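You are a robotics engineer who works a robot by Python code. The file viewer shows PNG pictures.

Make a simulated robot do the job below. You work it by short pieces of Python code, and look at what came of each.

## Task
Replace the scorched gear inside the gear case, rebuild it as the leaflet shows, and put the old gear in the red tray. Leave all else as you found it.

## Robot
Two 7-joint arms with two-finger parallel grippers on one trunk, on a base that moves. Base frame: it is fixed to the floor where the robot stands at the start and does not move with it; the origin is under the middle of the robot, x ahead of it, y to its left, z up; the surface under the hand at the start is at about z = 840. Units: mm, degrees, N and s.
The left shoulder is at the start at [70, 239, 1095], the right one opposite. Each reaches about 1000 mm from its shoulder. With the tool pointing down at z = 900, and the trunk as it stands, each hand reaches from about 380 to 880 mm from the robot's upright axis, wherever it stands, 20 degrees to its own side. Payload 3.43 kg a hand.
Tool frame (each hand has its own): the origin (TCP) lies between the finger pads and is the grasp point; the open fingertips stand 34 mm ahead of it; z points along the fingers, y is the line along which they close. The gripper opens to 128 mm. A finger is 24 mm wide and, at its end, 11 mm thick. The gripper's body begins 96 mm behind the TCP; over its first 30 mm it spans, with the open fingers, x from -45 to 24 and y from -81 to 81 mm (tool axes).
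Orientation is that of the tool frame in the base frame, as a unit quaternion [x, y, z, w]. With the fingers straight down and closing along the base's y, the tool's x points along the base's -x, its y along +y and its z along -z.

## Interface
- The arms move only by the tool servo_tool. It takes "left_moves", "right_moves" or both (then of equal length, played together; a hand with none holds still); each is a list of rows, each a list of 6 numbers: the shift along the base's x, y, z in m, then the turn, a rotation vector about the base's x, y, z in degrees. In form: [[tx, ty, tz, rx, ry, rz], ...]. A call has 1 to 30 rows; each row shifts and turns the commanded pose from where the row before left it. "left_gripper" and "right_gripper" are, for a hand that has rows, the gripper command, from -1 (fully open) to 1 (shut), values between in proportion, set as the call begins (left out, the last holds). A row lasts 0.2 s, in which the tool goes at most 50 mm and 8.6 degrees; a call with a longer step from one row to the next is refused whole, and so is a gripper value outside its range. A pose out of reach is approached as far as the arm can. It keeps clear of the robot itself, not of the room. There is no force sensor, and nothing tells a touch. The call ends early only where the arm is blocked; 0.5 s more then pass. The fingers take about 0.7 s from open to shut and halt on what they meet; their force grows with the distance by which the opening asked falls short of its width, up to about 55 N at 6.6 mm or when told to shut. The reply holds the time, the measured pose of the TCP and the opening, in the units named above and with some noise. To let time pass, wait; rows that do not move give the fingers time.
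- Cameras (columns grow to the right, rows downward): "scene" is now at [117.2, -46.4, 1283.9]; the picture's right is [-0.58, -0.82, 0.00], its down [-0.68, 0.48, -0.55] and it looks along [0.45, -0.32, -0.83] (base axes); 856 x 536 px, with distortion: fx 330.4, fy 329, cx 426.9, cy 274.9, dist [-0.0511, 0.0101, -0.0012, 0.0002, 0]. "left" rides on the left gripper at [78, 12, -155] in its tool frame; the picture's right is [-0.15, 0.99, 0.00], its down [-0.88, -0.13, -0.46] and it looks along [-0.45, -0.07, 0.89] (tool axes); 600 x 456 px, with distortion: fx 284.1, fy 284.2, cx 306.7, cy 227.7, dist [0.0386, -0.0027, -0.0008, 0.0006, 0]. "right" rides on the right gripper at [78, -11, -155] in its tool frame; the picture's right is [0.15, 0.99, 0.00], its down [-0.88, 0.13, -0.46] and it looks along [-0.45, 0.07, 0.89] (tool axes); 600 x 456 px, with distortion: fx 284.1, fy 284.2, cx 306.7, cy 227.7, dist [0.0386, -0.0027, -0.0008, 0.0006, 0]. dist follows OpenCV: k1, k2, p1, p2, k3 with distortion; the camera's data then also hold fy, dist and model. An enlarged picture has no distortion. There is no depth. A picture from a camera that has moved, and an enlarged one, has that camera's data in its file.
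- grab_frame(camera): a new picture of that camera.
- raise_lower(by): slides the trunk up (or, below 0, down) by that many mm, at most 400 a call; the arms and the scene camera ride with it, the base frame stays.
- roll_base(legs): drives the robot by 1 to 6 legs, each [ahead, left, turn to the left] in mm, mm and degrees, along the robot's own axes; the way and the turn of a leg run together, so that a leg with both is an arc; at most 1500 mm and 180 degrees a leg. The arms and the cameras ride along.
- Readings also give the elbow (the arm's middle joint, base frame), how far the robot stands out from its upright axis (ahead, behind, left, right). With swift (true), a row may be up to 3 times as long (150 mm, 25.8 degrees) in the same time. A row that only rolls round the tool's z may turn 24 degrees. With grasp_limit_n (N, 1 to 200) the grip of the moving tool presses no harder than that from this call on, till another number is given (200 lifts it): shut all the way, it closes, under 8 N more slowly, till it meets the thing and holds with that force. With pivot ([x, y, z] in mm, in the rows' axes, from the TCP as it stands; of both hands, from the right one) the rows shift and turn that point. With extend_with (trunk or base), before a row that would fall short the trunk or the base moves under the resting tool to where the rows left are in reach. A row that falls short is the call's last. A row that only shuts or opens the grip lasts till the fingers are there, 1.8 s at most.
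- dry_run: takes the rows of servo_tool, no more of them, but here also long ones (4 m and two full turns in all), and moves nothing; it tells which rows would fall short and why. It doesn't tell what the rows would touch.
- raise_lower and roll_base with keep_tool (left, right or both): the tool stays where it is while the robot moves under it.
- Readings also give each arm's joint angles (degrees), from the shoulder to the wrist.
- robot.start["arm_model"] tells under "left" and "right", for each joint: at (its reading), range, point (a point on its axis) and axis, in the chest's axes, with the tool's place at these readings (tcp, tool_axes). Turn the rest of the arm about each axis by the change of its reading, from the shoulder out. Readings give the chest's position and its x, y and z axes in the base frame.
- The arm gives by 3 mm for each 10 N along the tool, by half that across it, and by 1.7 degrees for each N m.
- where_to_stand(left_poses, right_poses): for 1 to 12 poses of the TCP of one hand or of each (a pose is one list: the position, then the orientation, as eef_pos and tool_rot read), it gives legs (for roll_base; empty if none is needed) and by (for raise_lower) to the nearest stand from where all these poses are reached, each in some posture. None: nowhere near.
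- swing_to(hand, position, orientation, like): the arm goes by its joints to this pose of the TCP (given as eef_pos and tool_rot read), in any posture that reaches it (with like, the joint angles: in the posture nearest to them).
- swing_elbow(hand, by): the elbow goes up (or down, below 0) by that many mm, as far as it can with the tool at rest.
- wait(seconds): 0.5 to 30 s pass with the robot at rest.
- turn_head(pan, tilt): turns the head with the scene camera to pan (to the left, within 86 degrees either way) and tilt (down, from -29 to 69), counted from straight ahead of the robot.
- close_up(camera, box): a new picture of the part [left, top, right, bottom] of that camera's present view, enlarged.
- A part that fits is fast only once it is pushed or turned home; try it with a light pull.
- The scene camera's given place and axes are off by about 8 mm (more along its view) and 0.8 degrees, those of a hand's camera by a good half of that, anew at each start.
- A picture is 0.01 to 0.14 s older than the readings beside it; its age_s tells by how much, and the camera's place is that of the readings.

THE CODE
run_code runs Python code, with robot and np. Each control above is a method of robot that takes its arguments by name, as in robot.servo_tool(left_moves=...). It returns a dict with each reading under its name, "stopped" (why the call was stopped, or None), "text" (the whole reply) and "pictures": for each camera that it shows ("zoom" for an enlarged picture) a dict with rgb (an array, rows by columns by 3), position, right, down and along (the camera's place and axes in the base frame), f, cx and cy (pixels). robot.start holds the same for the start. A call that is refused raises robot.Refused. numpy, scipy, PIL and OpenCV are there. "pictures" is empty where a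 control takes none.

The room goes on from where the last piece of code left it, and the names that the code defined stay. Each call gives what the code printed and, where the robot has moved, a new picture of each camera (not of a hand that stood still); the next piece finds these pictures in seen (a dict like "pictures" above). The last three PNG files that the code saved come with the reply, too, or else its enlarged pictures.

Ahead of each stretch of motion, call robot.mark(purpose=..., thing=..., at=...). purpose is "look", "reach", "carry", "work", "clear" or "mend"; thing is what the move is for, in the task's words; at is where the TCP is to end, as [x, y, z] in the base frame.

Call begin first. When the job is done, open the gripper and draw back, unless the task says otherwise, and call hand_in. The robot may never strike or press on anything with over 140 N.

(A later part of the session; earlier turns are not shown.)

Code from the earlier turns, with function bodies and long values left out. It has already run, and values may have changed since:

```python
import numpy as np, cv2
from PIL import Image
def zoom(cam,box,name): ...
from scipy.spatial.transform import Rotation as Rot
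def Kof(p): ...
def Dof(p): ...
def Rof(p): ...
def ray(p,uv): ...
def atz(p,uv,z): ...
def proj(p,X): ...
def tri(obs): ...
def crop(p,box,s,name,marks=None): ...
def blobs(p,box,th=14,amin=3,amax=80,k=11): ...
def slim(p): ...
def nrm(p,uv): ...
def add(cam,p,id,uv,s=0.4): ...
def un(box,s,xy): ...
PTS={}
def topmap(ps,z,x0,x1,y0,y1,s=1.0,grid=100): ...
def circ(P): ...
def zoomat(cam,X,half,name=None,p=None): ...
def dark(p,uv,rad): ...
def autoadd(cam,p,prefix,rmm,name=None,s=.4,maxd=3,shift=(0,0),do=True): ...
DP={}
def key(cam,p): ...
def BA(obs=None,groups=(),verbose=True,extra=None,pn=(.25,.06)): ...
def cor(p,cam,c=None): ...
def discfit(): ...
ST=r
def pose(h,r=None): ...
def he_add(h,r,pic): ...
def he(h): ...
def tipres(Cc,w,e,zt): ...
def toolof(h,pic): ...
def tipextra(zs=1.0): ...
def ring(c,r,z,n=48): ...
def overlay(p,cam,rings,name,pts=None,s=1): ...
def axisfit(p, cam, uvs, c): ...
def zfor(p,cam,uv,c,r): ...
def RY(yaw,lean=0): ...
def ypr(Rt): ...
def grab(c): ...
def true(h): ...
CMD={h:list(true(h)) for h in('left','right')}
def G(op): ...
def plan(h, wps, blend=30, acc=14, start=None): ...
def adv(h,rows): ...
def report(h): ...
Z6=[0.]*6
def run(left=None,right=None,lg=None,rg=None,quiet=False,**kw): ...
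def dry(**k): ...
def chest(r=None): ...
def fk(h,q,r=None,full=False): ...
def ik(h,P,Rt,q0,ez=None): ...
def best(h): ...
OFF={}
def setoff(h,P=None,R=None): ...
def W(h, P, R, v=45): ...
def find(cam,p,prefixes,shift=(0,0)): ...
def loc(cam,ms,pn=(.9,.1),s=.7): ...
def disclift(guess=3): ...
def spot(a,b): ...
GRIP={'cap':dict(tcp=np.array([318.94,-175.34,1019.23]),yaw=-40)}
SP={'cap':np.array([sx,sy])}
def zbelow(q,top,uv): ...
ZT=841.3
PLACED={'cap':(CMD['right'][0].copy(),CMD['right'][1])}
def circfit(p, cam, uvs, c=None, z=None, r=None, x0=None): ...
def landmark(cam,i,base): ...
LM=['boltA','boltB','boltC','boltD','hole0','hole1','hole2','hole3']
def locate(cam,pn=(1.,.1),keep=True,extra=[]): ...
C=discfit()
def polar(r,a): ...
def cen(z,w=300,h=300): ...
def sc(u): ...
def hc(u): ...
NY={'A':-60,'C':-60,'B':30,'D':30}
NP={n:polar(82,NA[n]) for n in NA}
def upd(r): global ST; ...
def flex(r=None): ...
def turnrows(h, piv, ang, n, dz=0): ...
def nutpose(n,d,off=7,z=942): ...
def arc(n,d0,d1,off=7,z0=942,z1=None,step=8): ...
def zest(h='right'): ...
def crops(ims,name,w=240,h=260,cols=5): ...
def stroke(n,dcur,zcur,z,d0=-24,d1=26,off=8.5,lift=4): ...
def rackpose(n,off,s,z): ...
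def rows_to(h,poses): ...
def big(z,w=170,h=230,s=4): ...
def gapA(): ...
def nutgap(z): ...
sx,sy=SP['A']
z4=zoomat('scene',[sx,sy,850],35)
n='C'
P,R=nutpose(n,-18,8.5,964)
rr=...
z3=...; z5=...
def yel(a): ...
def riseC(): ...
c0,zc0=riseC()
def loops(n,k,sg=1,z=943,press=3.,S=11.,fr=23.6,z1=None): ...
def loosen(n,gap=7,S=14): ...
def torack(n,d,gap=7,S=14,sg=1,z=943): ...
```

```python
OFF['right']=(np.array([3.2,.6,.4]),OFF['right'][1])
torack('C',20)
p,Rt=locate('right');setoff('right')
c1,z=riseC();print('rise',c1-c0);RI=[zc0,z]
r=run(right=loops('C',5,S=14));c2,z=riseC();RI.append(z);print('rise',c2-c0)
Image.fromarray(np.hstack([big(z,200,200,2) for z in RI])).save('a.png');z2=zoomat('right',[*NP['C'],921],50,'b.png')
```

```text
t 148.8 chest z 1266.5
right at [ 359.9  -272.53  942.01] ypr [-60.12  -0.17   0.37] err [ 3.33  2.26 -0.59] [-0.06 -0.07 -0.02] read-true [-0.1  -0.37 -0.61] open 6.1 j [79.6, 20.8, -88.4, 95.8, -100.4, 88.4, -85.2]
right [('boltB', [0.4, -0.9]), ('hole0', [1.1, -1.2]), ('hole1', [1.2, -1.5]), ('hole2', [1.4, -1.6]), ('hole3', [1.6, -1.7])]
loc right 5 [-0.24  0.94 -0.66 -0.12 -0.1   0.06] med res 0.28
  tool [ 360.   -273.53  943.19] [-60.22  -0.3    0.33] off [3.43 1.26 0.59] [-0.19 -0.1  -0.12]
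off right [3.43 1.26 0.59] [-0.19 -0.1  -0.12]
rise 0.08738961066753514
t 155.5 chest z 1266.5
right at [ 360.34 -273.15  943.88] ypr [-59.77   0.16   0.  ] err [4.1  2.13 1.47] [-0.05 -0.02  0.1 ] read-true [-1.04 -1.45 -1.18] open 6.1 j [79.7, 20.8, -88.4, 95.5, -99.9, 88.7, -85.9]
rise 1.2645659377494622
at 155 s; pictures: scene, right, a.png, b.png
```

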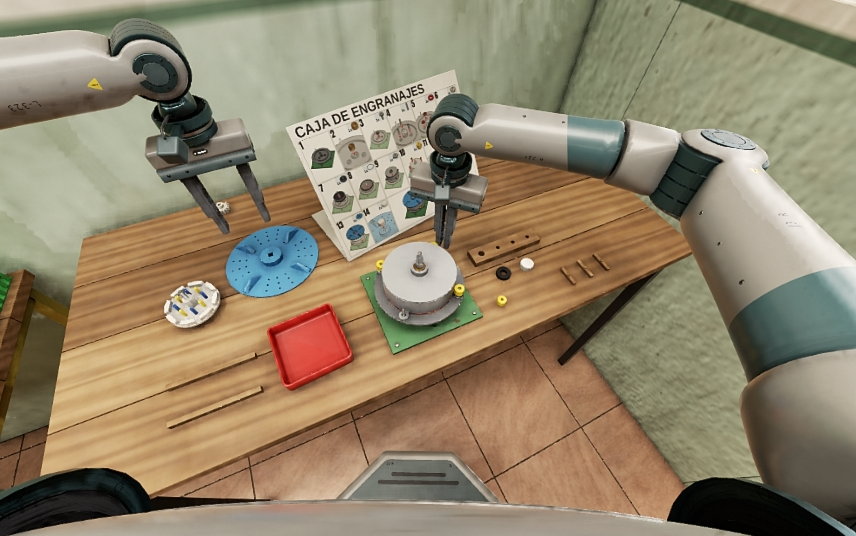

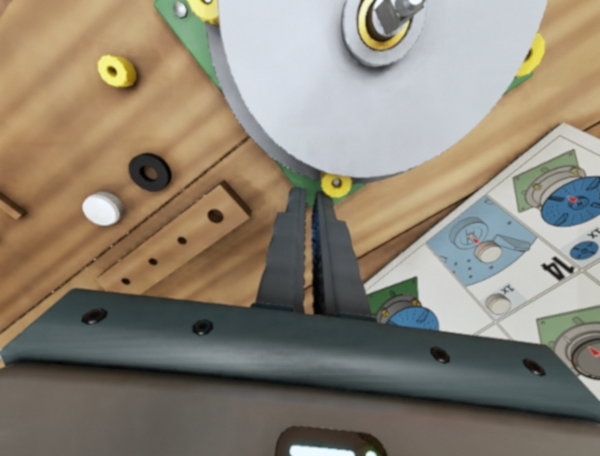

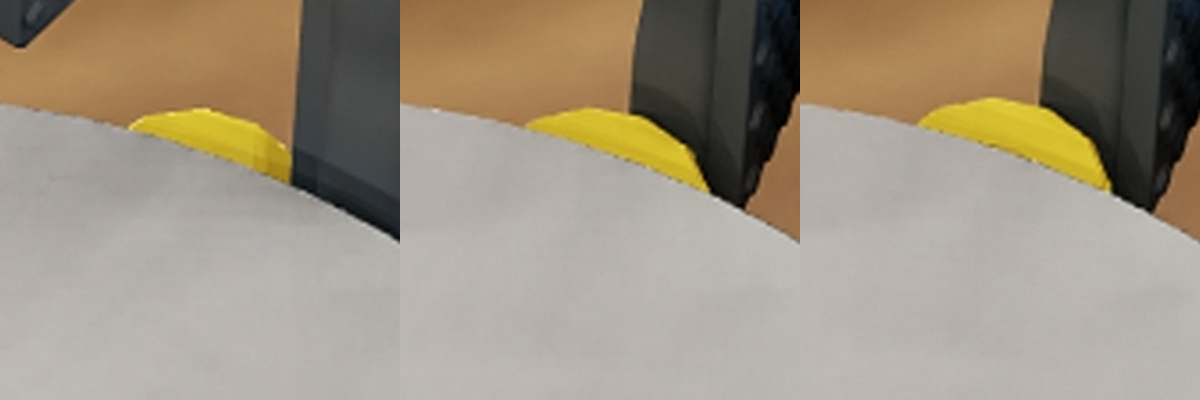

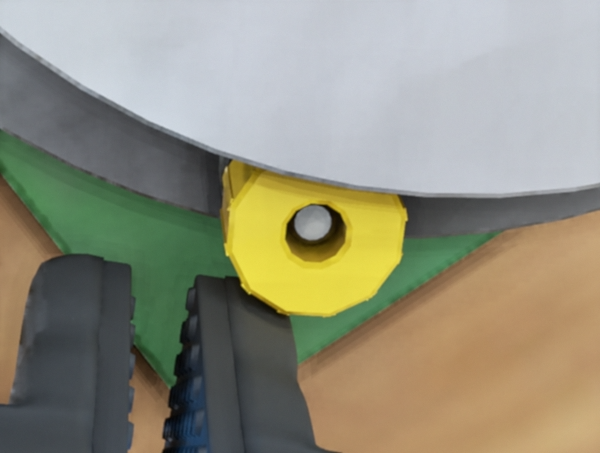

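```python
def rollup(n,meas,cur,S=14,goal=4.5,rate=.235,maxsets=6):
    robot.mark(purpose="work",thing="yellow nut",at=rackpose(n,23.5,-S,946)[0]);ims=[]
    for i in range(maxsets):
        k=int(min(5,np.ceil((goal+.15-cur)/rate)))
        if k<=0: break
        run(right=loops(n,k,S=S,z=942+cur,z1=942+cur+k*rate),quiet=True);new,z=meas();ims.append(z);print(n,k,'loops: rise %.2f'%new,ST['time'],ST['stopped'])
        done=k<5 and new>goal-.35 or new>goal-.1;stall=new-cur<.25*k*rate;cur=new
        if done or stall or ST['stopped']: break
    Image.fromarray(np.hstack([big(z,170,200,2) for z in ims])).save('a.png');return cur
def mC():
    v,z=riseC();return v-c0,z
cur=rollup('C',mC,c2-c0);report('right')
```

```text
C 5 loops: rise 2.48 162.0 None
C 5 loops: rise 2.72 168.6 None
right at [ 357.89 -274.24  945.18] ypr [-59.76   0.17   0.06] err [1.65 1.03 0.13] [-0.01 -0.07  0.12] read-true [-0.79  0.44 -1.08] open 6.1 j [79.8, 21.0, -88.3, 95.8, -99.8, 88.8, -85.9]
at 169 s; pictures: scene, a.png
```

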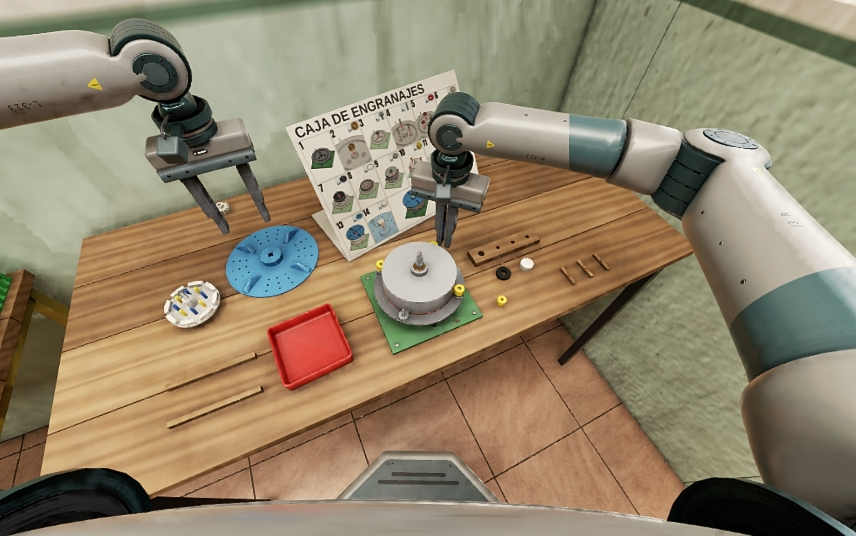

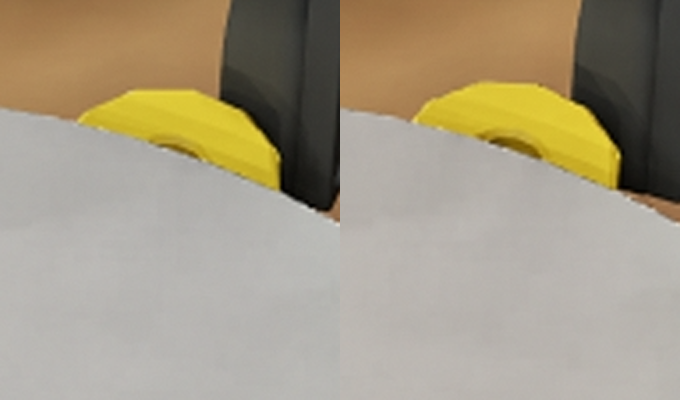

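```python
def topC(z):
    a=z['rgb'][180:300,413:443].astype(float);y=np.clip((yel(a)-.4)/.2,0,1);gray=np.clip((a[...,2]/(a[...,0]+1)-.45)/.35,0,1)
    t=[];
    for c in range(30):
        i=np.argmax(y[:,c]>.95);t.append((120-gray[i:,c].sum())-(i-y[max(i-4,0):i,c].sum()))
    k=abs(np.diff(proj(cor(z,'scene'),[[*NP['C'],921],[*NP['C'],922]])[:,1])[0]);return np.mean(t)/k
c0=topC(zc0)
def mC():
    z=zoomat('scene',[*NP['C'],921],35);return topC(z)-c0,z
print([topC(z)-c0 for z in RI]);cur,z=mC();print(cur)
locate('right');setoff('right')
cur=rollup('C',mC,cur);report('right')
```

```text
[np.float64(0.0), np.float64(0.0829779174372991), np.float64(1.270856758930936)]
3.4577379136104547
right [('boltB', [0.1, -1.2]), ('hole0', [0.7, -1.1]), ('hole1', [0.7, -1.3]), ('hole2', [0.8, -1.4]), ('hole3', [0.9, -1.4])]
loc right 5 [-0.18  0.88 -0.2  -0.1  -0.06  0.04] med res 0.26
  tool [ 358.2  -275.22  945.89] [-59.82   0.07   0.04] off [1.96 0.05 0.83] [-0.11 -0.1   0.05]
off right [1.96 0.05 0.83] [-0.11 -0.1   0.05]
C 5 loops: rise 3.56 175.1 None
right at [ 359.47 -273.71  946.34] ypr [-60.24   0.12   0.03] err [1.76 0.36 0.55] [ 0.01 -0.07 -0.19] read-true [ 0.03  0.01 -0.24] open 6.1 j [79.8, 20.7, -88.3, 95.6, -99.8, 88.9, -85.3]
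at 175 s; pictures: scene, a.png
```

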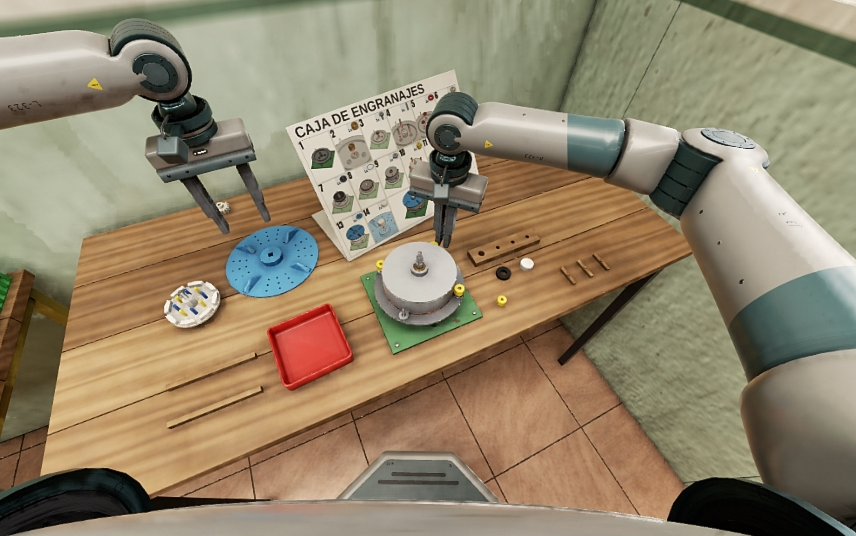

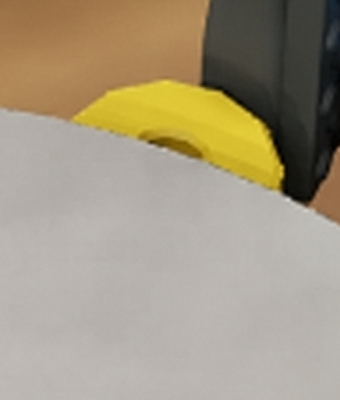

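```python
def testfree(n,S=14,z=947):
    robot.mark(purpose="reach",thing="yellow nut",at=nutpose(n,-8,5.5,z)[0])
    run(right=rows_to('right',[rackpose(n,25,-S/2,z),rackpose(n,24,0,z),nutpose(n,-3,15,z),nutpose(n,-6,8,z),nutpose(n,-8,5.5,z)]),rg=26,quiet=True)
    robot.mark(purpose="work",thing="yellow nut",at=nutpose(n,0,5.5,z+5)[0])
    run(right=[Z6],rg=0,quiet=True);z0=zest();h0=zoomat('right',[*NP[n],925],50)
    run(right=arc(n,-8,0,5.5,z,z+5,step=3));rise=zest()-z0;print('rise',rise)
    p,Rt=locate('right');z2=zoomat('right',[*NP[n],929],50)
    GRIP[n]=dict(tcp=p,R=Rt,cmd=(CMD['right'][0].copy(),CMD['right'][1]),img=z2)
    Image.fromarray(np.hstack([h0['rgb'],z2['rgb']])).save('b.png');return rise
testfree('C');z3=zoomat('scene',[*NP['C'],921],35,'a.png')
```

```text
t 178.1 chest z 1266.5
right at [ 361.95 -250.08  951.83] ypr [-60.07   0.38  -0.29] err [1.   1.57 0.67] [ 0.07  0.33 -0.02] read-true [-0.35  0.08 -1.13] open 18.2 j [80.2, 18.7, -88.2, 96.4, -99.3, 89.9, -82.6]
rise 3.7869911450277414
right [('boltB', [-2.0, -0.7]), ('hole0', [0.5, -1.0]), ('hole1', [0.6, -1.1]), ('hole2', [0.8, -1.1])]
loc right 4 [ 0.42  0.63 -0.37 -0.17 -0.08  0.23] med res 0.46
  tool [ 362.62 -250.64  952.68] [-60.31   0.22  -0.23] off [1.66 1.02 1.51] [-0.04  0.21 -0.26]
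at 178 s; pictures: scene, right, b.png, a.png
```

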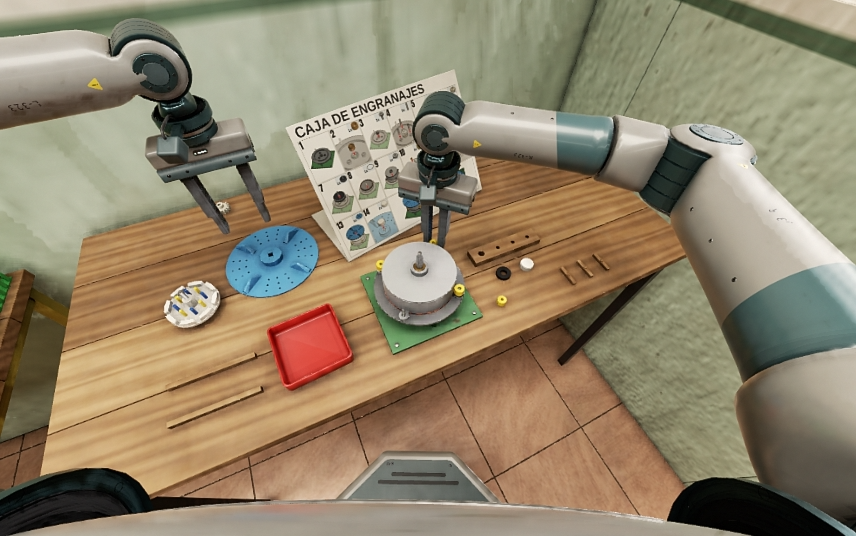

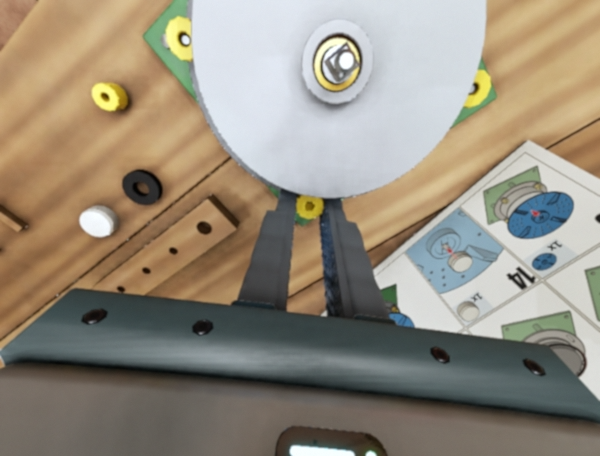

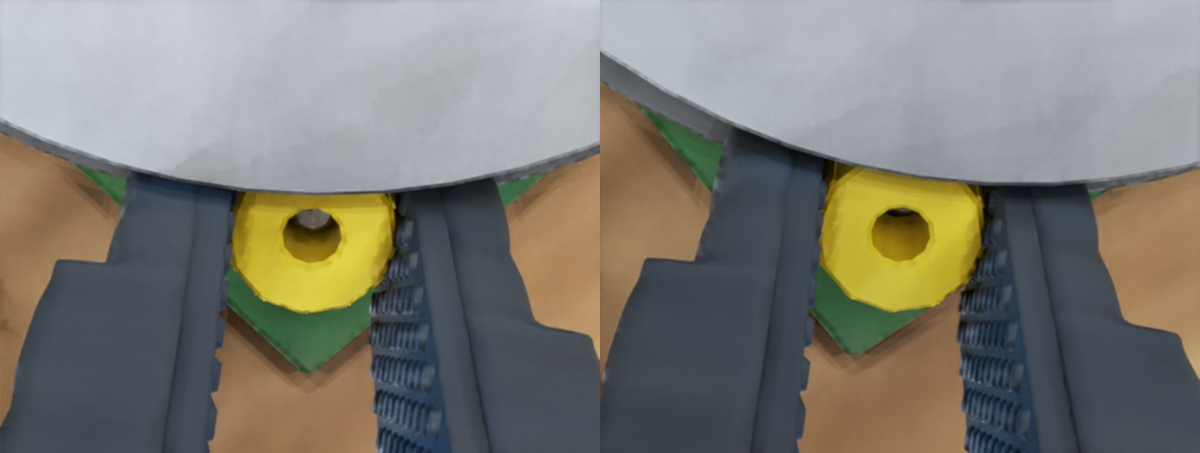

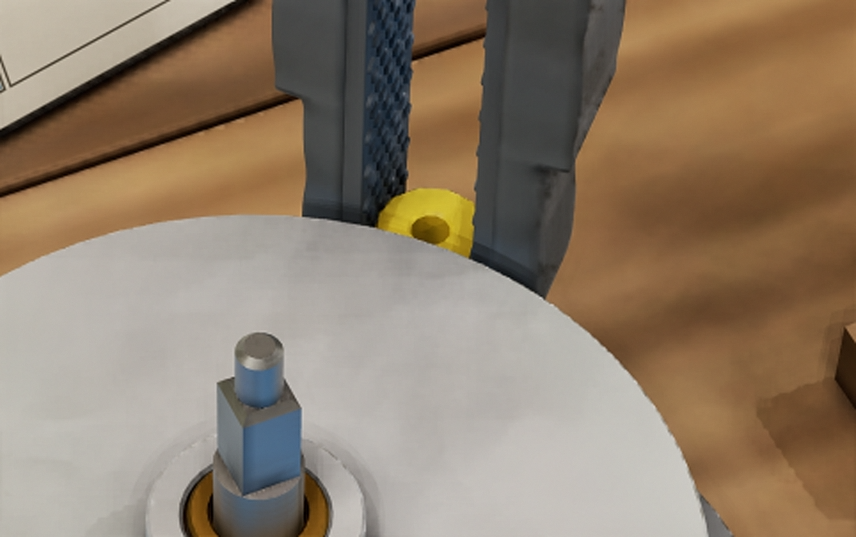

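```python
_loc_old=locate
def locate(cam,pn=(1.,.1),keep=False,extra=[],skip=(),show=False):
    base=grab(cam);DP.pop(key(cam,base),None)
    ms=[m for m in [landmark(cam,i,base) for i in LM if i not in skip] if m]
    def resid(m):
        z,i,uv=m;return (uv-proj(cor(z,cam),PTS[i])[0])*((PTS[i]-z['position'])@z['along'])/z['f']
    pn=pn if cam!='scene' else (.4,.05)
    if len(ms)>=3:
        e=np.array([resid(m) for m in ms]);ms=[m for m,x in zip(ms,e) if np.linalg.norm(x-np.median(e,0))<1.6]
    if show: print([(m[1],resid(m).round(1).tolist()) for m in ms])
    if ms+extra: loc(cam,ms+extra,pn=pn,s=2.)
    if cam!='scene':
        p,Rt=best(cam);print('  tool',p,ypr(Rt),'off',p-CMD[cam][0],(Rt*CMD[cam][1].inv()).as_rotvec(degrees=True),[m[1] for m in ms]);return p,Rt
riseN=topC(z3)-c0;print('nut rise',riseN)
def setnut(n,drop,yaw):
    sx,sy=SP[n];zt=ZT+drop
    OFF['right']=(np.array([1.5,.5,.6]),Rot.from_rotvec([0.05,0.2,-.1],degrees=True));R=RY(yaw)
    p0=CMD['right'][0];via=[sx+(p0[0]-sx)*.15,sy+(p0[1]-sy)*.15,990]
    wp=[(p0+[0,0,22],None,10),(p0+[0,0,50 if n!='D' else 95],None,25)]
    if n=='D': wp+=[W('right',[300,-270,1045],RY((yaw+30)/2))]
    wp+=[W('right',via,R),W('right',[sx,sy,935],R),W('right',[sx,sy,zt+5],R,22),W('right',[sx,sy,zt-.3],R,3.5)]
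    rr=plan('right',wp,blend=[2,13]+([45] if n=='D' else [])+[35,22,2])
    if not dry(right=rr): return False
    robot.mark(purpose="carry",thing="yellow nut",at=[sx,sy,zt]);run(right=rr)
    PLACED[n]=(CMD['right'][0].copy(),CMD['right'][1]);zoomat('scene',[sx,sy,850],35,'b.png');return True
setnut('C',952.2-901.7-riseN,-60)
```

```text
nut rise 9.020070033012
every row is in reach
t 181.3 chest z 1263.5
right at [ 179.39 -340.81  883.86] ypr [-60.2    0.06  -0.27] err [ 0.17 -0.45  1.98] [-0.03  0.46 -0.3 ] read-true [ 0.01  0.51 -1.66] open 18.2 j [72.8, 45.3, -91.4, 118.1, -107.4, 83.9, -86.4]
at 181 s; pictures: scene, right, b.png
```

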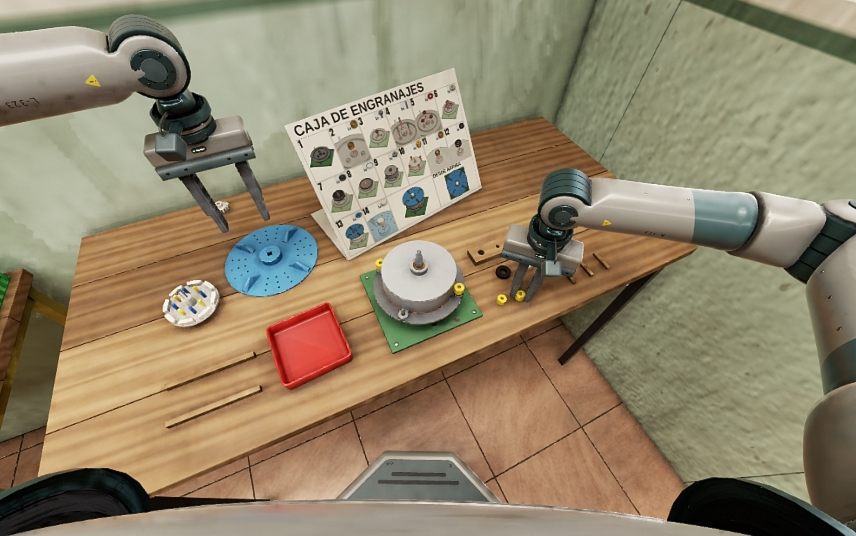

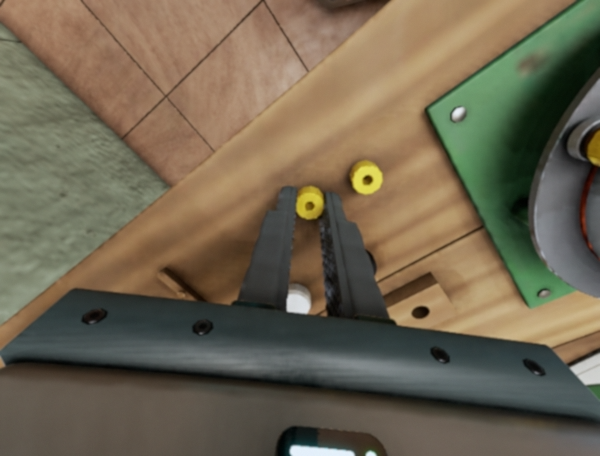

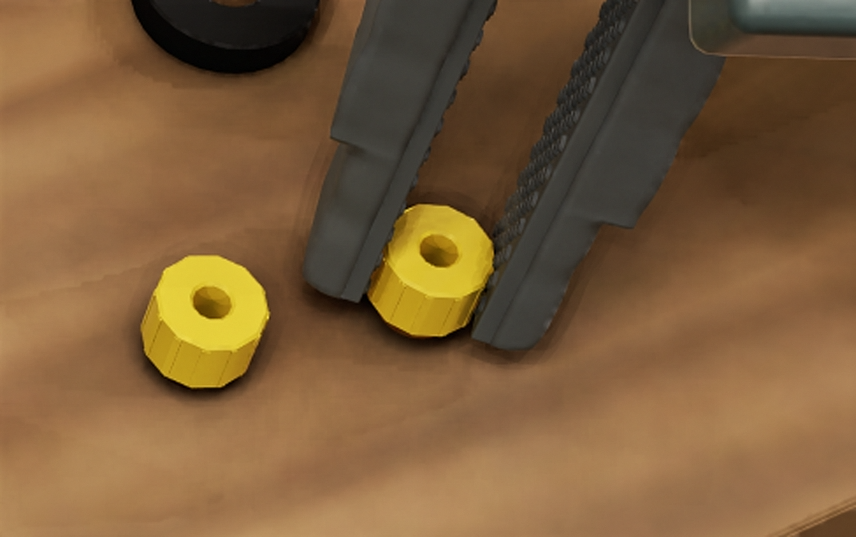

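```python
NY['B']=-150;NY['D']=-150
zB0=zoomat('scene',[*NP['B'],915],35);zD0=zoomat('scene',[*NP['D'],915],35)
robot.mark(purpose="clear",thing="yellow nut",at=[*SP['C'],950])
r=run(right=[Z6],rg=27,quiet=True)
n='B';OFF['right']=(np.array([1.,.4,.6]),Rot.from_rotvec([0.05,0.2,0],degrees=True))
P,R=nutpose(n,-18,8.5,964)
rr=plan('right',[(CMD['right'][0]+[0,0,35],None,18),(CMD['right'][0]+[10,20,100],RY(-85)),W('right',[P[0]-4,P[1]-4,995],R),W('right',P,R,18)],blend=[5,40,16])
if dry(right=rr):
    robot.mark(purpose="reach",thing="yellow nut",at=nutpose(n,-18,8.5,942)[0])
    r=run(right=rr)
    p,Rt=locate('right')
    z2=zoomat('right',[*NP[n],921],55);overlay(z2,'right',[ring(NP[n],9.5,921),ring(NP[n],3.3,921)],'a.png')
    Image.fromarray(np.hstack([big(zB0,s=3),big(zD0,s=3)])).save('b.png')
```

```text
every row is in reach
t 186.1 chest z 1263.8
right at [ 239.96 -217.33  964.63] ypr [-167.82   -0.09    0.05] err [1.09 1.56 1.23] [-0.01  0.28  0.18] read-true [ 0.54 -2.07  0.37] open 27.2 j [76.0, 28.5, -83.8, 122.1, -100.8, 96.1, 39.8]
loc right 7 [ 0.25  0.77  0.21 -0.03  0.06  0.  ] med res 0.22
  tool [ 239.31 -218.02  964.84] [-167.79   -0.11    0.1 ] off [0.45 0.86 1.44] [-0.07  0.29  0.21] ['boltA', 'boltB', 'boltC', 'hole0', 'hole1', 'hole2', 'hole3']
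at 186 s; pictures: scene, right, a.png, b.png
```

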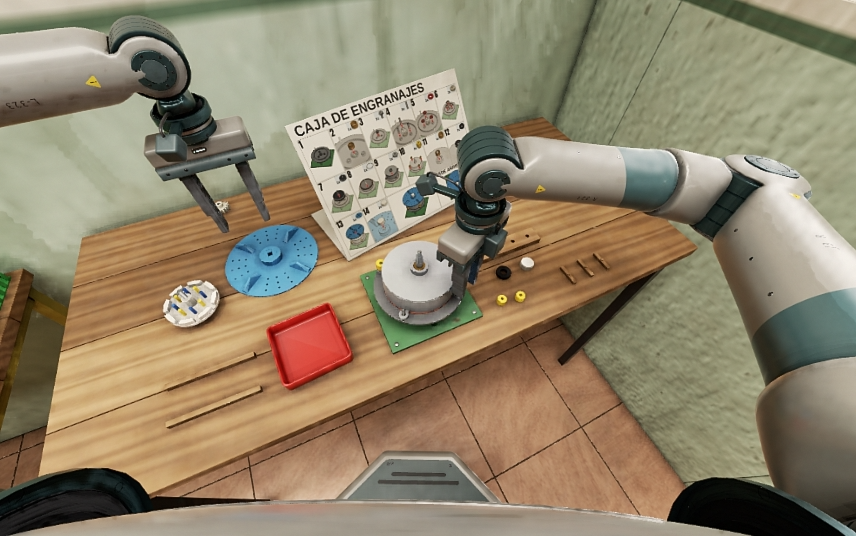

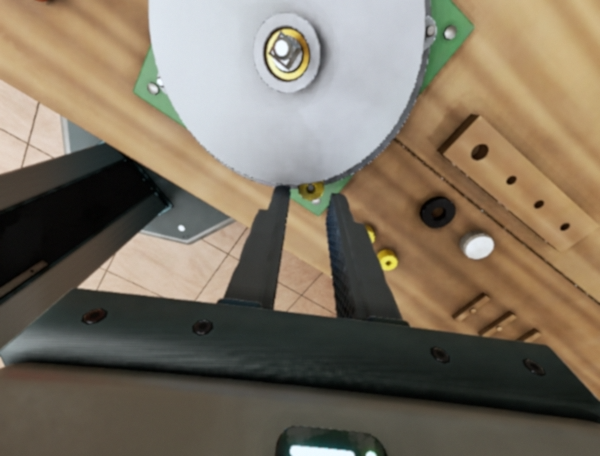

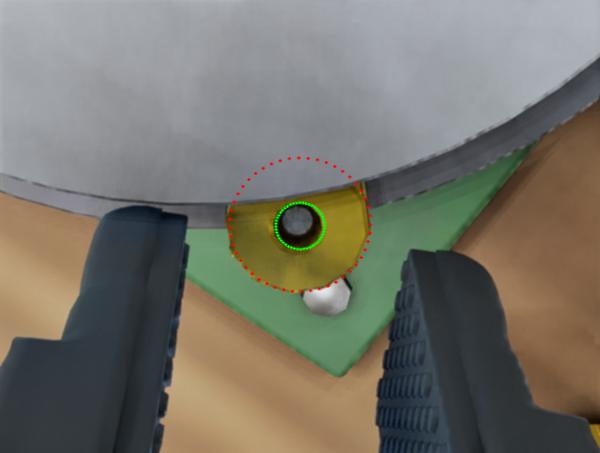

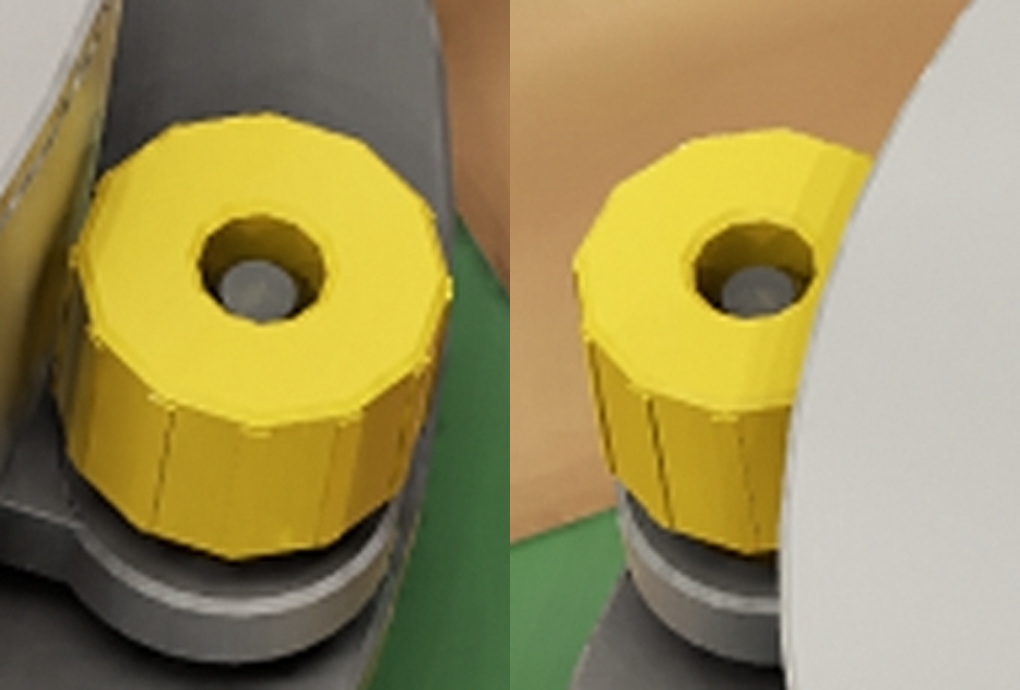

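```python
setoff('right');OFF['right']=(OFF['right'][0]-[0,.3,.6],OFF['right'][1])
loosen('B');torack('B',20)
locate('right');setoff('right')
hB0=zoomat('right',[*NP['B'],921],50);zB1=zoomat('scene',[*NP['B'],915],35)
r=run(right=loops('B',5,S=14,z=942,z1=943));hB1=zoomat('right',[*NP['B'],921],50);zB2=zoomat('scene',[*NP['B'],915],35)
Image.fromarray(np.hstack([big(z,170,230,2) for z in(zB0,zB1,zB2)])).save('a.png');Image.fromarray(np.hstack([big(z,220,220,2) for z in(hB0,hB1)])).save('c.png')
```

```text
off right [0.45 0.86 1.44] [-0.07  0.29  0.21]
t 187.0 chest z 1263.8
right at [ 242.44 -217.54  942.43] ypr [-168.18   -0.11   -0.11] err [2.53 1.4  1.27] [0.02 0.42 0.03] read-true [-1.04 -0.46 -0.13] open 25.3 j [74.1, 28.3, -85.0, 121.2, -103.4, 94.9, 39.5]
t 189.4 chest z 1263.5
right at [ 244.62 -222.29  943.15] ypr [-130.02    0.34    0.06] err [2.03 1.12 1.99] [0.15 0.02 0.19] read-true [-1.32 -0.61 -1.65] open 17.4 j [77.1, 28.9, -88.4, 120.7, -102.4, 91.5, 1.2]
t 191.3 chest z 1263.5
right at [ 220.42 -215.85  943.48] ypr [-150.36    0.     -0.12] err [0.03 1.04 1.32] [ 0.03  0.34 -0.15] read-true [ 1.68 -2.25 -0.48] open 6.4 j [75.2, 30.3, -86.8, 124.7, -103.1, 93.6, 23.6]
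loc right 5 [ 1.47 -0.42 -0.64  0.01  0.05  0.05] med res 0.21
  tool [ 221.97 -216.7   943.83] [-150.38    0.03   -0.05] off [1.59 0.19 1.67] [-0.01  0.29 -0.17] ['boltA', 'hole0', 'hole1', 'hole2', 'hole3']
off right [1.59 0.19 1.67] [-0.01  0.29 -0.17]
t 197.8 chest z 1264.1
right at [ 220.76 -215.25  942.43] ypr [-149.78    0.28    0.03] err [1.34 1.17 1.1 ] [0.1  0.03 0.05] read-true [-0.46  0.15 -3.63] open 6.4 j [75.2, 30.4, -87.4, 125.1, -103.7, 93.1, 23.5]
at 198 s; pictures: scene, right, b.png, a.png, c.png
```

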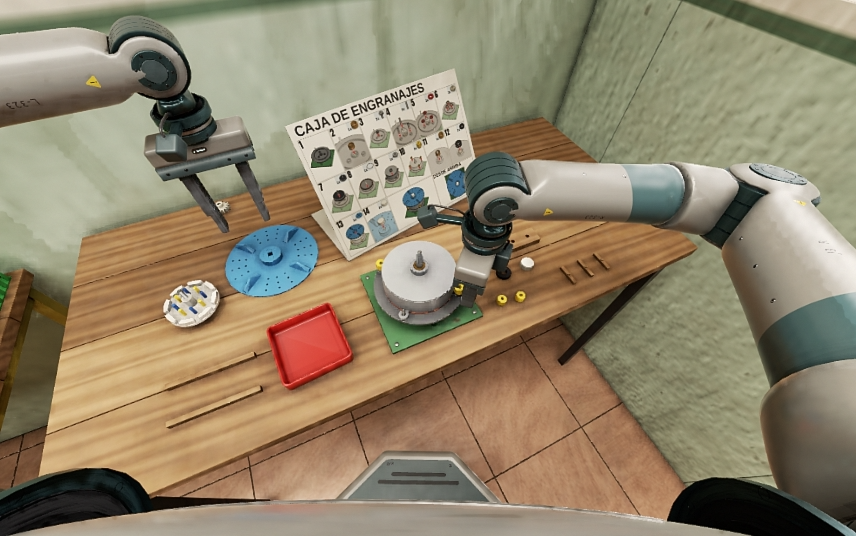

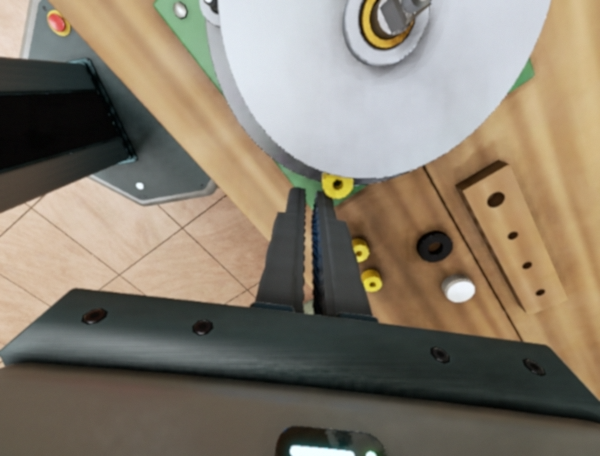

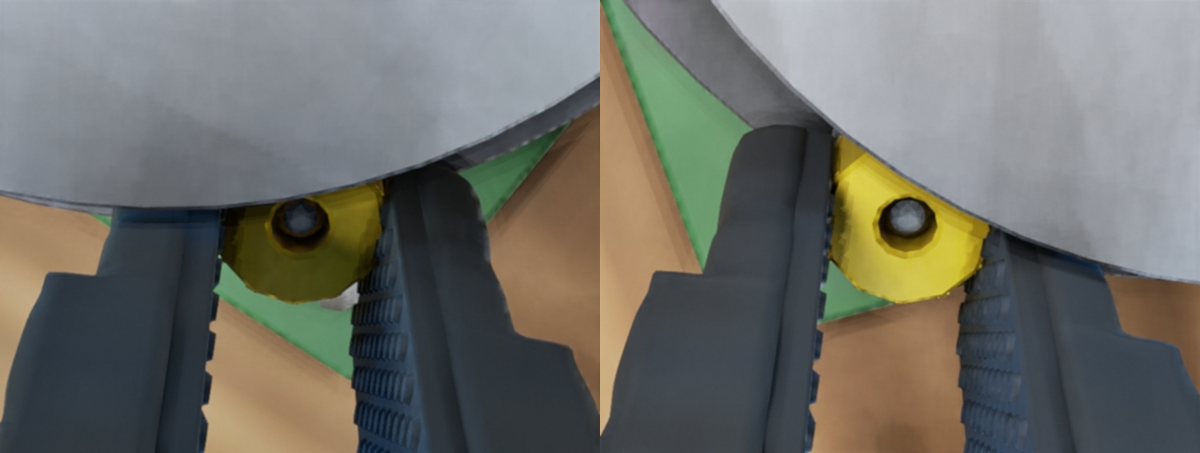

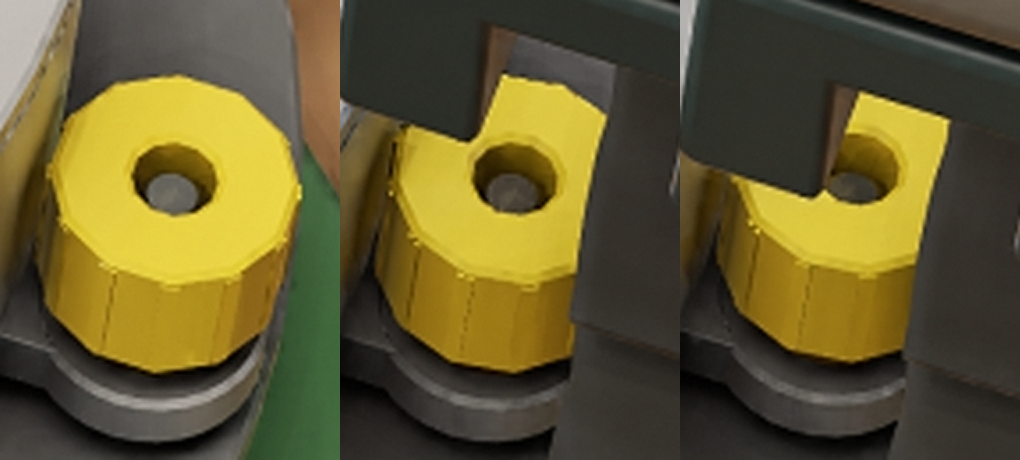

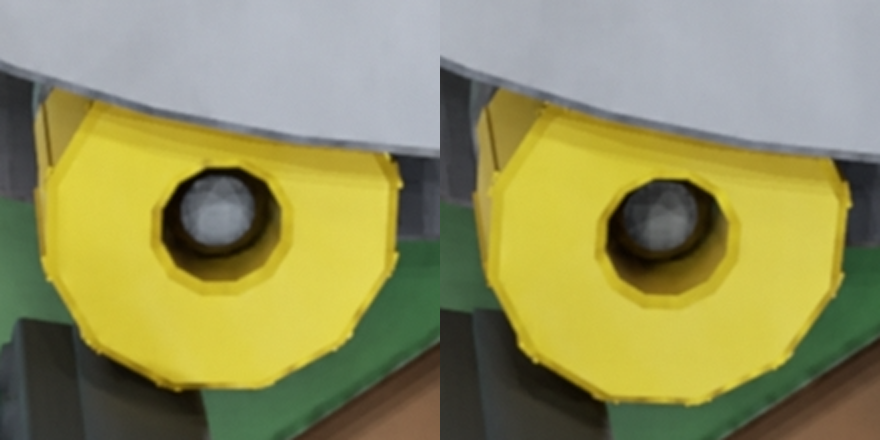

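```python
GCOL={'A':(417,449),'B':(405,437),'D':(398,428)}
def gapmm(n,z):
    a=z['rgb'].astype(float);es=[]
    for c in range(GCOL[n][0],GCOL[n][1],4):
        y=np.clip((np.minimum(a[...,0],a[...,1])-a[...,2])/(a[...,0]+15),0,None)[:,c:c+4].mean(1);g=a[:,c:c+4].mean((1,2))
        i=295+np.argmax(y[295:]<.4);e1=i-1+(y[i-1]-.4)/(y[i-1]-y[i])
        d=np.diff(g);j=358+np.argmin(d[358:385]);w=np.clip(-d[j-2:j+3],0,None);e2=(np.arange(j-2,j+3)*w).sum()/w.sum()+.5;es.append(e2-e1)
    k=abs(np.diff(proj(cor(z,'scene'),[[*NP[n],909],[*NP[n],910]])[:,1])[0]);return np.median(es)/k
G0={'B':gapmm('B',zB0),'D':gapmm('D',zD0),'A':33.05/3.16}
def meas(n):
    def f():
        z=zoomat('scene',[*NP[n],915],35);return gapmm(n,z)-G0[n],z
    return f
print(G0,gapmm('B',zB1)-G0['B'],gapmm('B',zB2)-G0['B'])
cur=rollup('B',meas('B'),gapmm('B',zB2)-G0['B'],goal=4.0,rate=.27);report('right')
```

```text
{'B': np.float64(10.030157663152535), 'D': np.float64(9.624104698073094), 'A': 10.45886075949367} 0.2786495723994449 0.9838039335251327
B 5 loops: rise 2.17 204.3 None
B 5 loops: rise 3.62 210.8 None
B 2 loops: rise 3.61 213.7 None
right at [ 221.01 -213.    944.99] ypr [-149.8     0.32    0.09] err [1.59 3.42 0.5 ] [ 0.07 -0.03  0.03] read-true [-0.21 -0.8   0.11] open 6.4 j [75.3, 30.2, -86.7, 125.5, -103.2, 93.7, 23.8]
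at 214 s; pictures: scene, right, a.png
```

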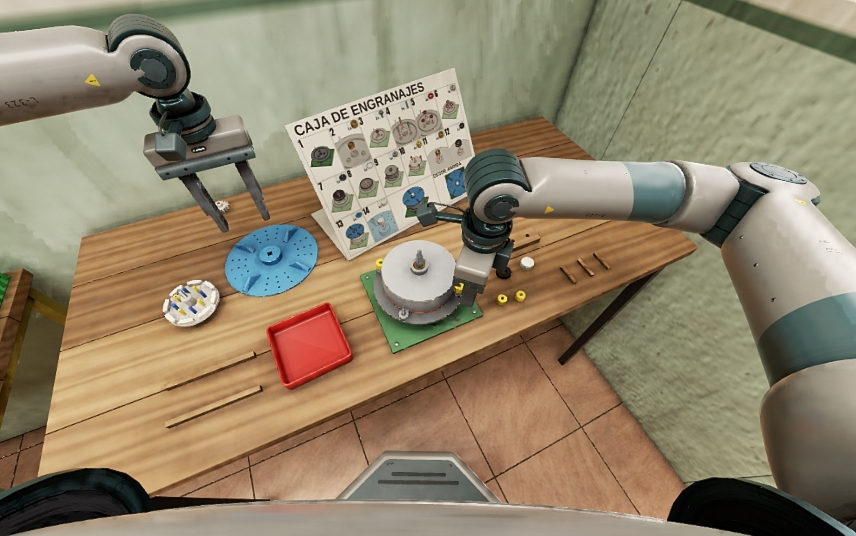

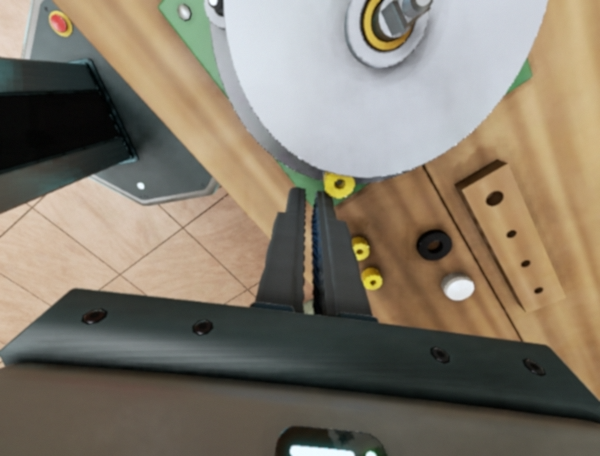

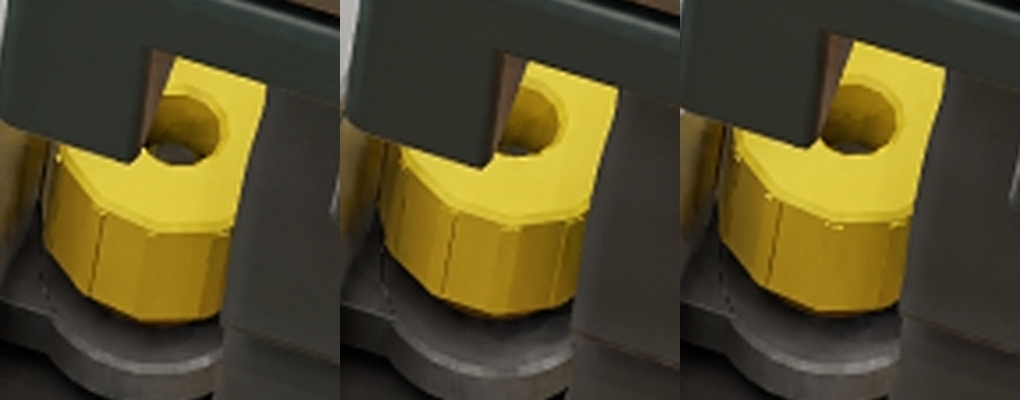

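```python
locate('right');setoff('right')
testfree('B');z3=zoomat('scene',[*NP['B'],915],35,'a.png')
```

```text
loc right 5 [ 0.04  1.1  -0.42 -0.05  0.03  0.  ] med res 0.13
  tool [ 220.36 -213.68  945.93] [-149.79    0.27    0.12] off [0.94 2.74 1.44] [ 0.01 -0.01  0.04] ['boltA', 'hole0', 'hole1', 'hole2', 'hole3']
off right [0.94 2.74 1.44] [ 0.01 -0.01  0.04]
t 216.6 chest z 1263.5
right at [ 243.99 -220.28  950.89] ypr [-149.9    -0.26   -0.34] err [1.52 1.94 0.33] [0.18 0.39 0.14] read-true [-0.19 -0.32 -0.99] open 17.6 j [76.6, 28.4, -86.6, 120.7, -101.5, 93.5, 21.3]
rise 4.1331029673438024
loc right 5 [-0.19  0.11 -0.07 -0.02 -0.04  0.18] med res 0.1
  tool [ 243.7  -220.09  951.03] [-150.07   -0.27   -0.3 ] off [1.23 2.12 0.46] [ 0.14  0.38 -0.03] ['boltA', 'hole0', 'hole1', 'hole2', 'hole3']
at 217 s; pictures: scene, right, b.png, a.png
```

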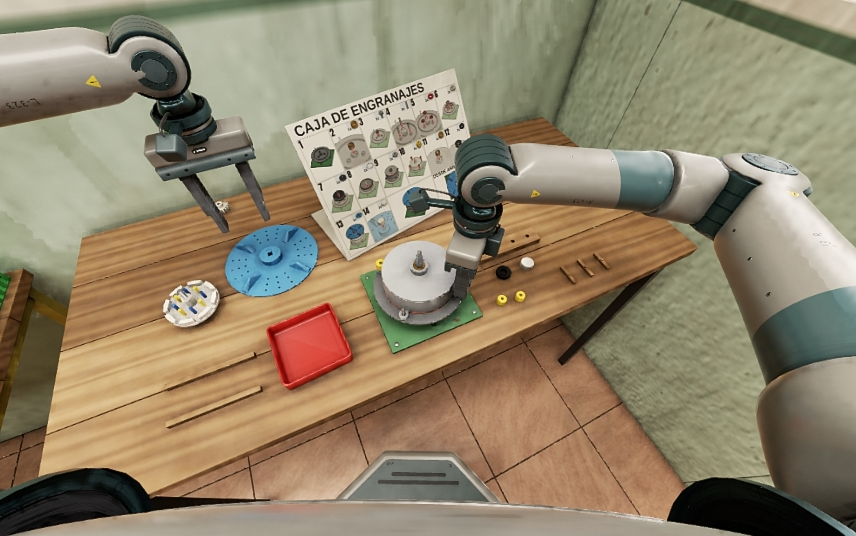

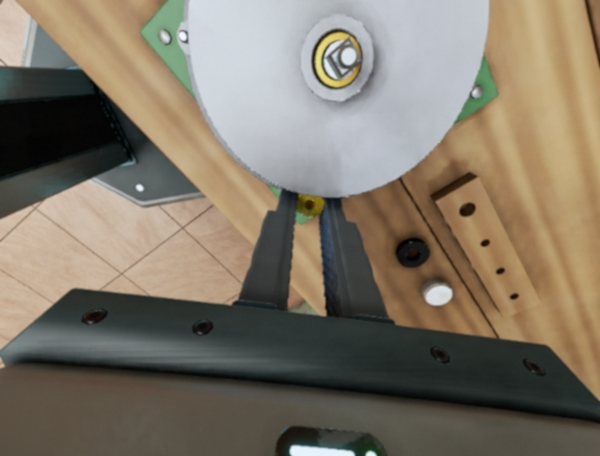

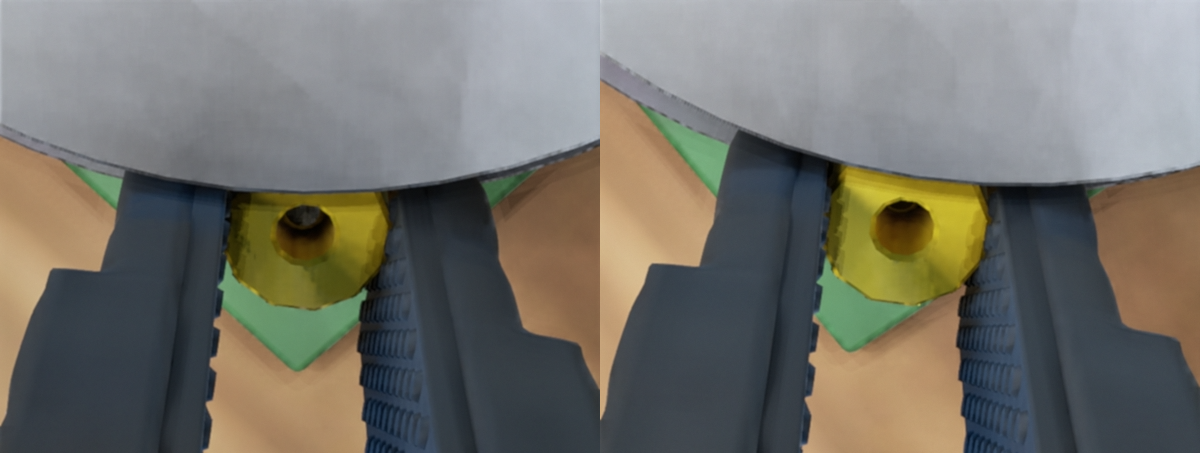

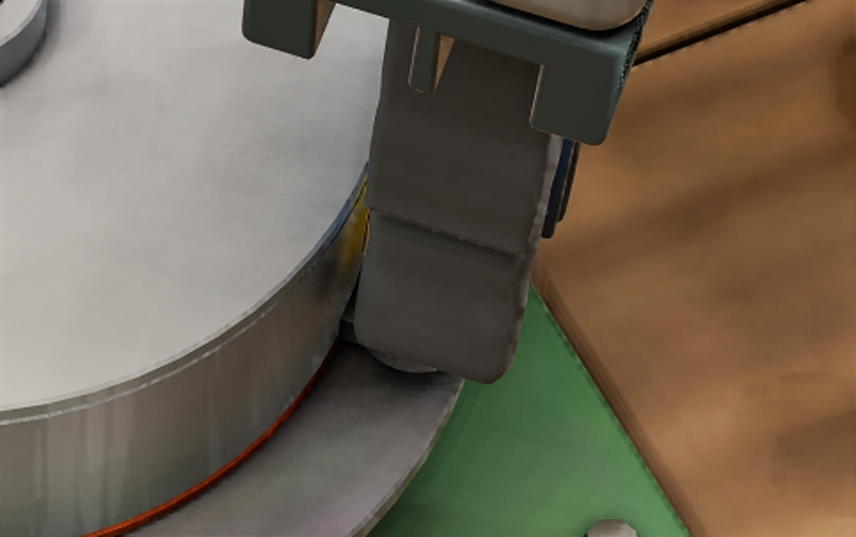

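```python
ok=setnut('B',41.6,-150)
```

```text
every row is in reach
t 219.8 chest z 1264.4
right at [ 168.13 -380.62  882.93] ypr [-150.04   -0.1     0.01] err [0.65 4.2  0.93] [-0.01  0.28 -0.14] read-true [ 1.07 -2.18 -0.23] open 17.6 j [69.7, 49.1, -86.6, 114.8, -107.4, 84.7, -4.2]
at 220 s; pictures: scene, right, b.png
```

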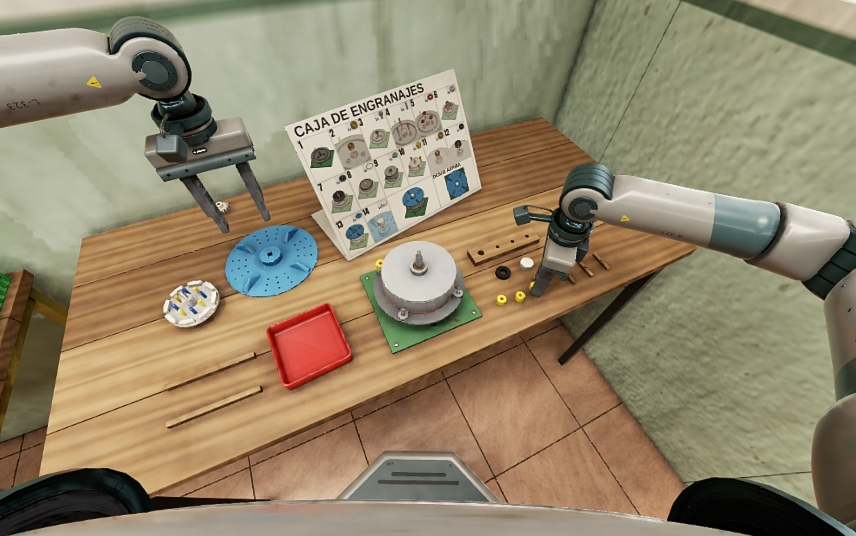

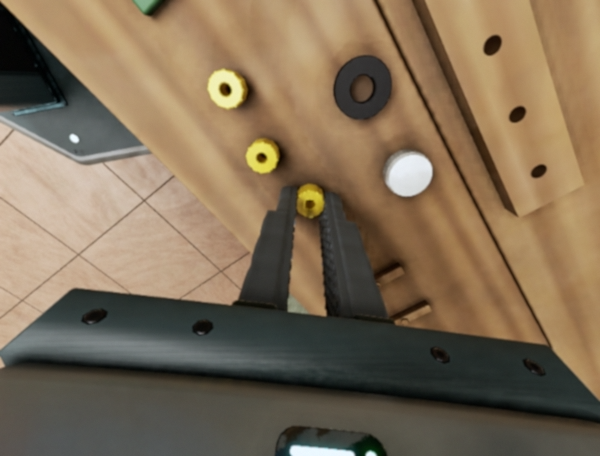

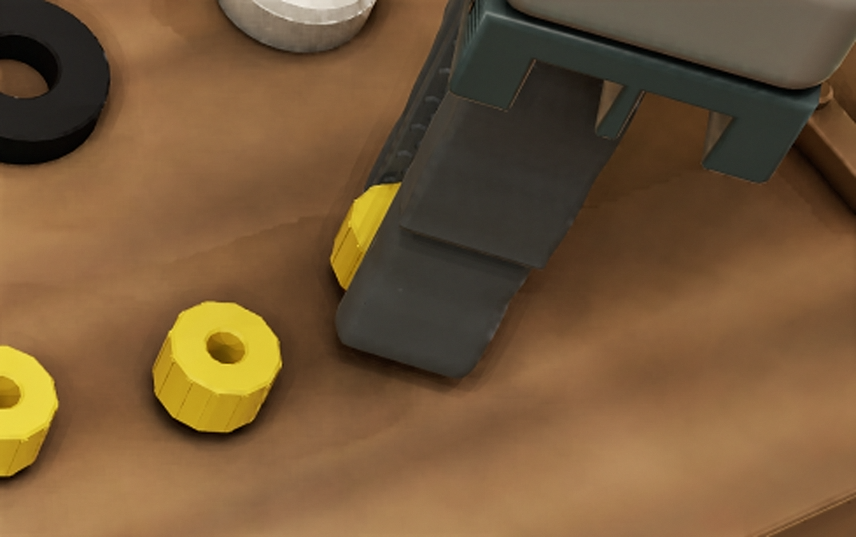

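```python
robot.mark(purpose="clear",thing="yellow nut",at=[*SP['B'],950])
r=run(right=[Z6],rg=27,quiet=True)
n='D';OFF['right']=(np.array([1.2,2.,.8]),Rot.from_rotvec([0.05,0.25,0],degrees=True))
P,R=nutpose(n,-18,8.5,964)
rr=plan('right',[(CMD['right'][0]+[0,0,35],None,18),(CMD['right'][0]+[25,15,130],None),W('right',[355,-235,1045],RY(-162)),W('right',[P[0]+2,P[1],1030],R),W('right',P,R,20)],blend=[5,50,40,22])
ll=plan('left',[(CMD['left'][0]+[10,100,0],None,25)])
if dry(right=rr):
    robot.mark(purpose="reach",thing="yellow nut",at=nutpose(n,-18,8.5,942)[0])
    r=run(right=rr,left=ll)
    p,Rt=locate('right')
    z2=zoomat('right',[*NP[n],921],55);overlay(z2,'right',[ring(NP[n],9.5,921),ring(NP[n],3.3,921)],'a.png')
```

```text
every row is in reach
t 224.3 chest z 1268.1
left at [ 562.19  134.8  1050.31] ypr [-15.06  -0.01   0.05] err [-0.31  2.8  -0.79] [ 0.14 -0.02 -0.01] read-true [-0.19 -0.3   0.49] open 60.3 j [99.3, 70.4, -97.9, 120.3, -87.1, 89.2, -105.0]
right at [ 399.71 -131.11  964.75] ypr [-168.09   -0.04   -0.04] err [2.31 3.98 1.55] [ 0.08  0.3  -0.09] read-true [-1.31 -0.69 -2.15] open 26.7 j [79.4, 5.3, -86.7, 94.3, -100.6, 93.0, 36.1]
loc right 5 [ 0.42  0.42  0.18 -0.04  0.03  0.04] med res 0.2
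  tool [ 399.34 -131.78  964.83] [-168.12   -0.08    0.01] off [1.95 3.31 1.63] [ 0.03  0.32 -0.12] ['boltA', 'boltC', 'boltD', 'hole0', 'hole1']
at 224 s; pictures: scene, right, left, a.png
```

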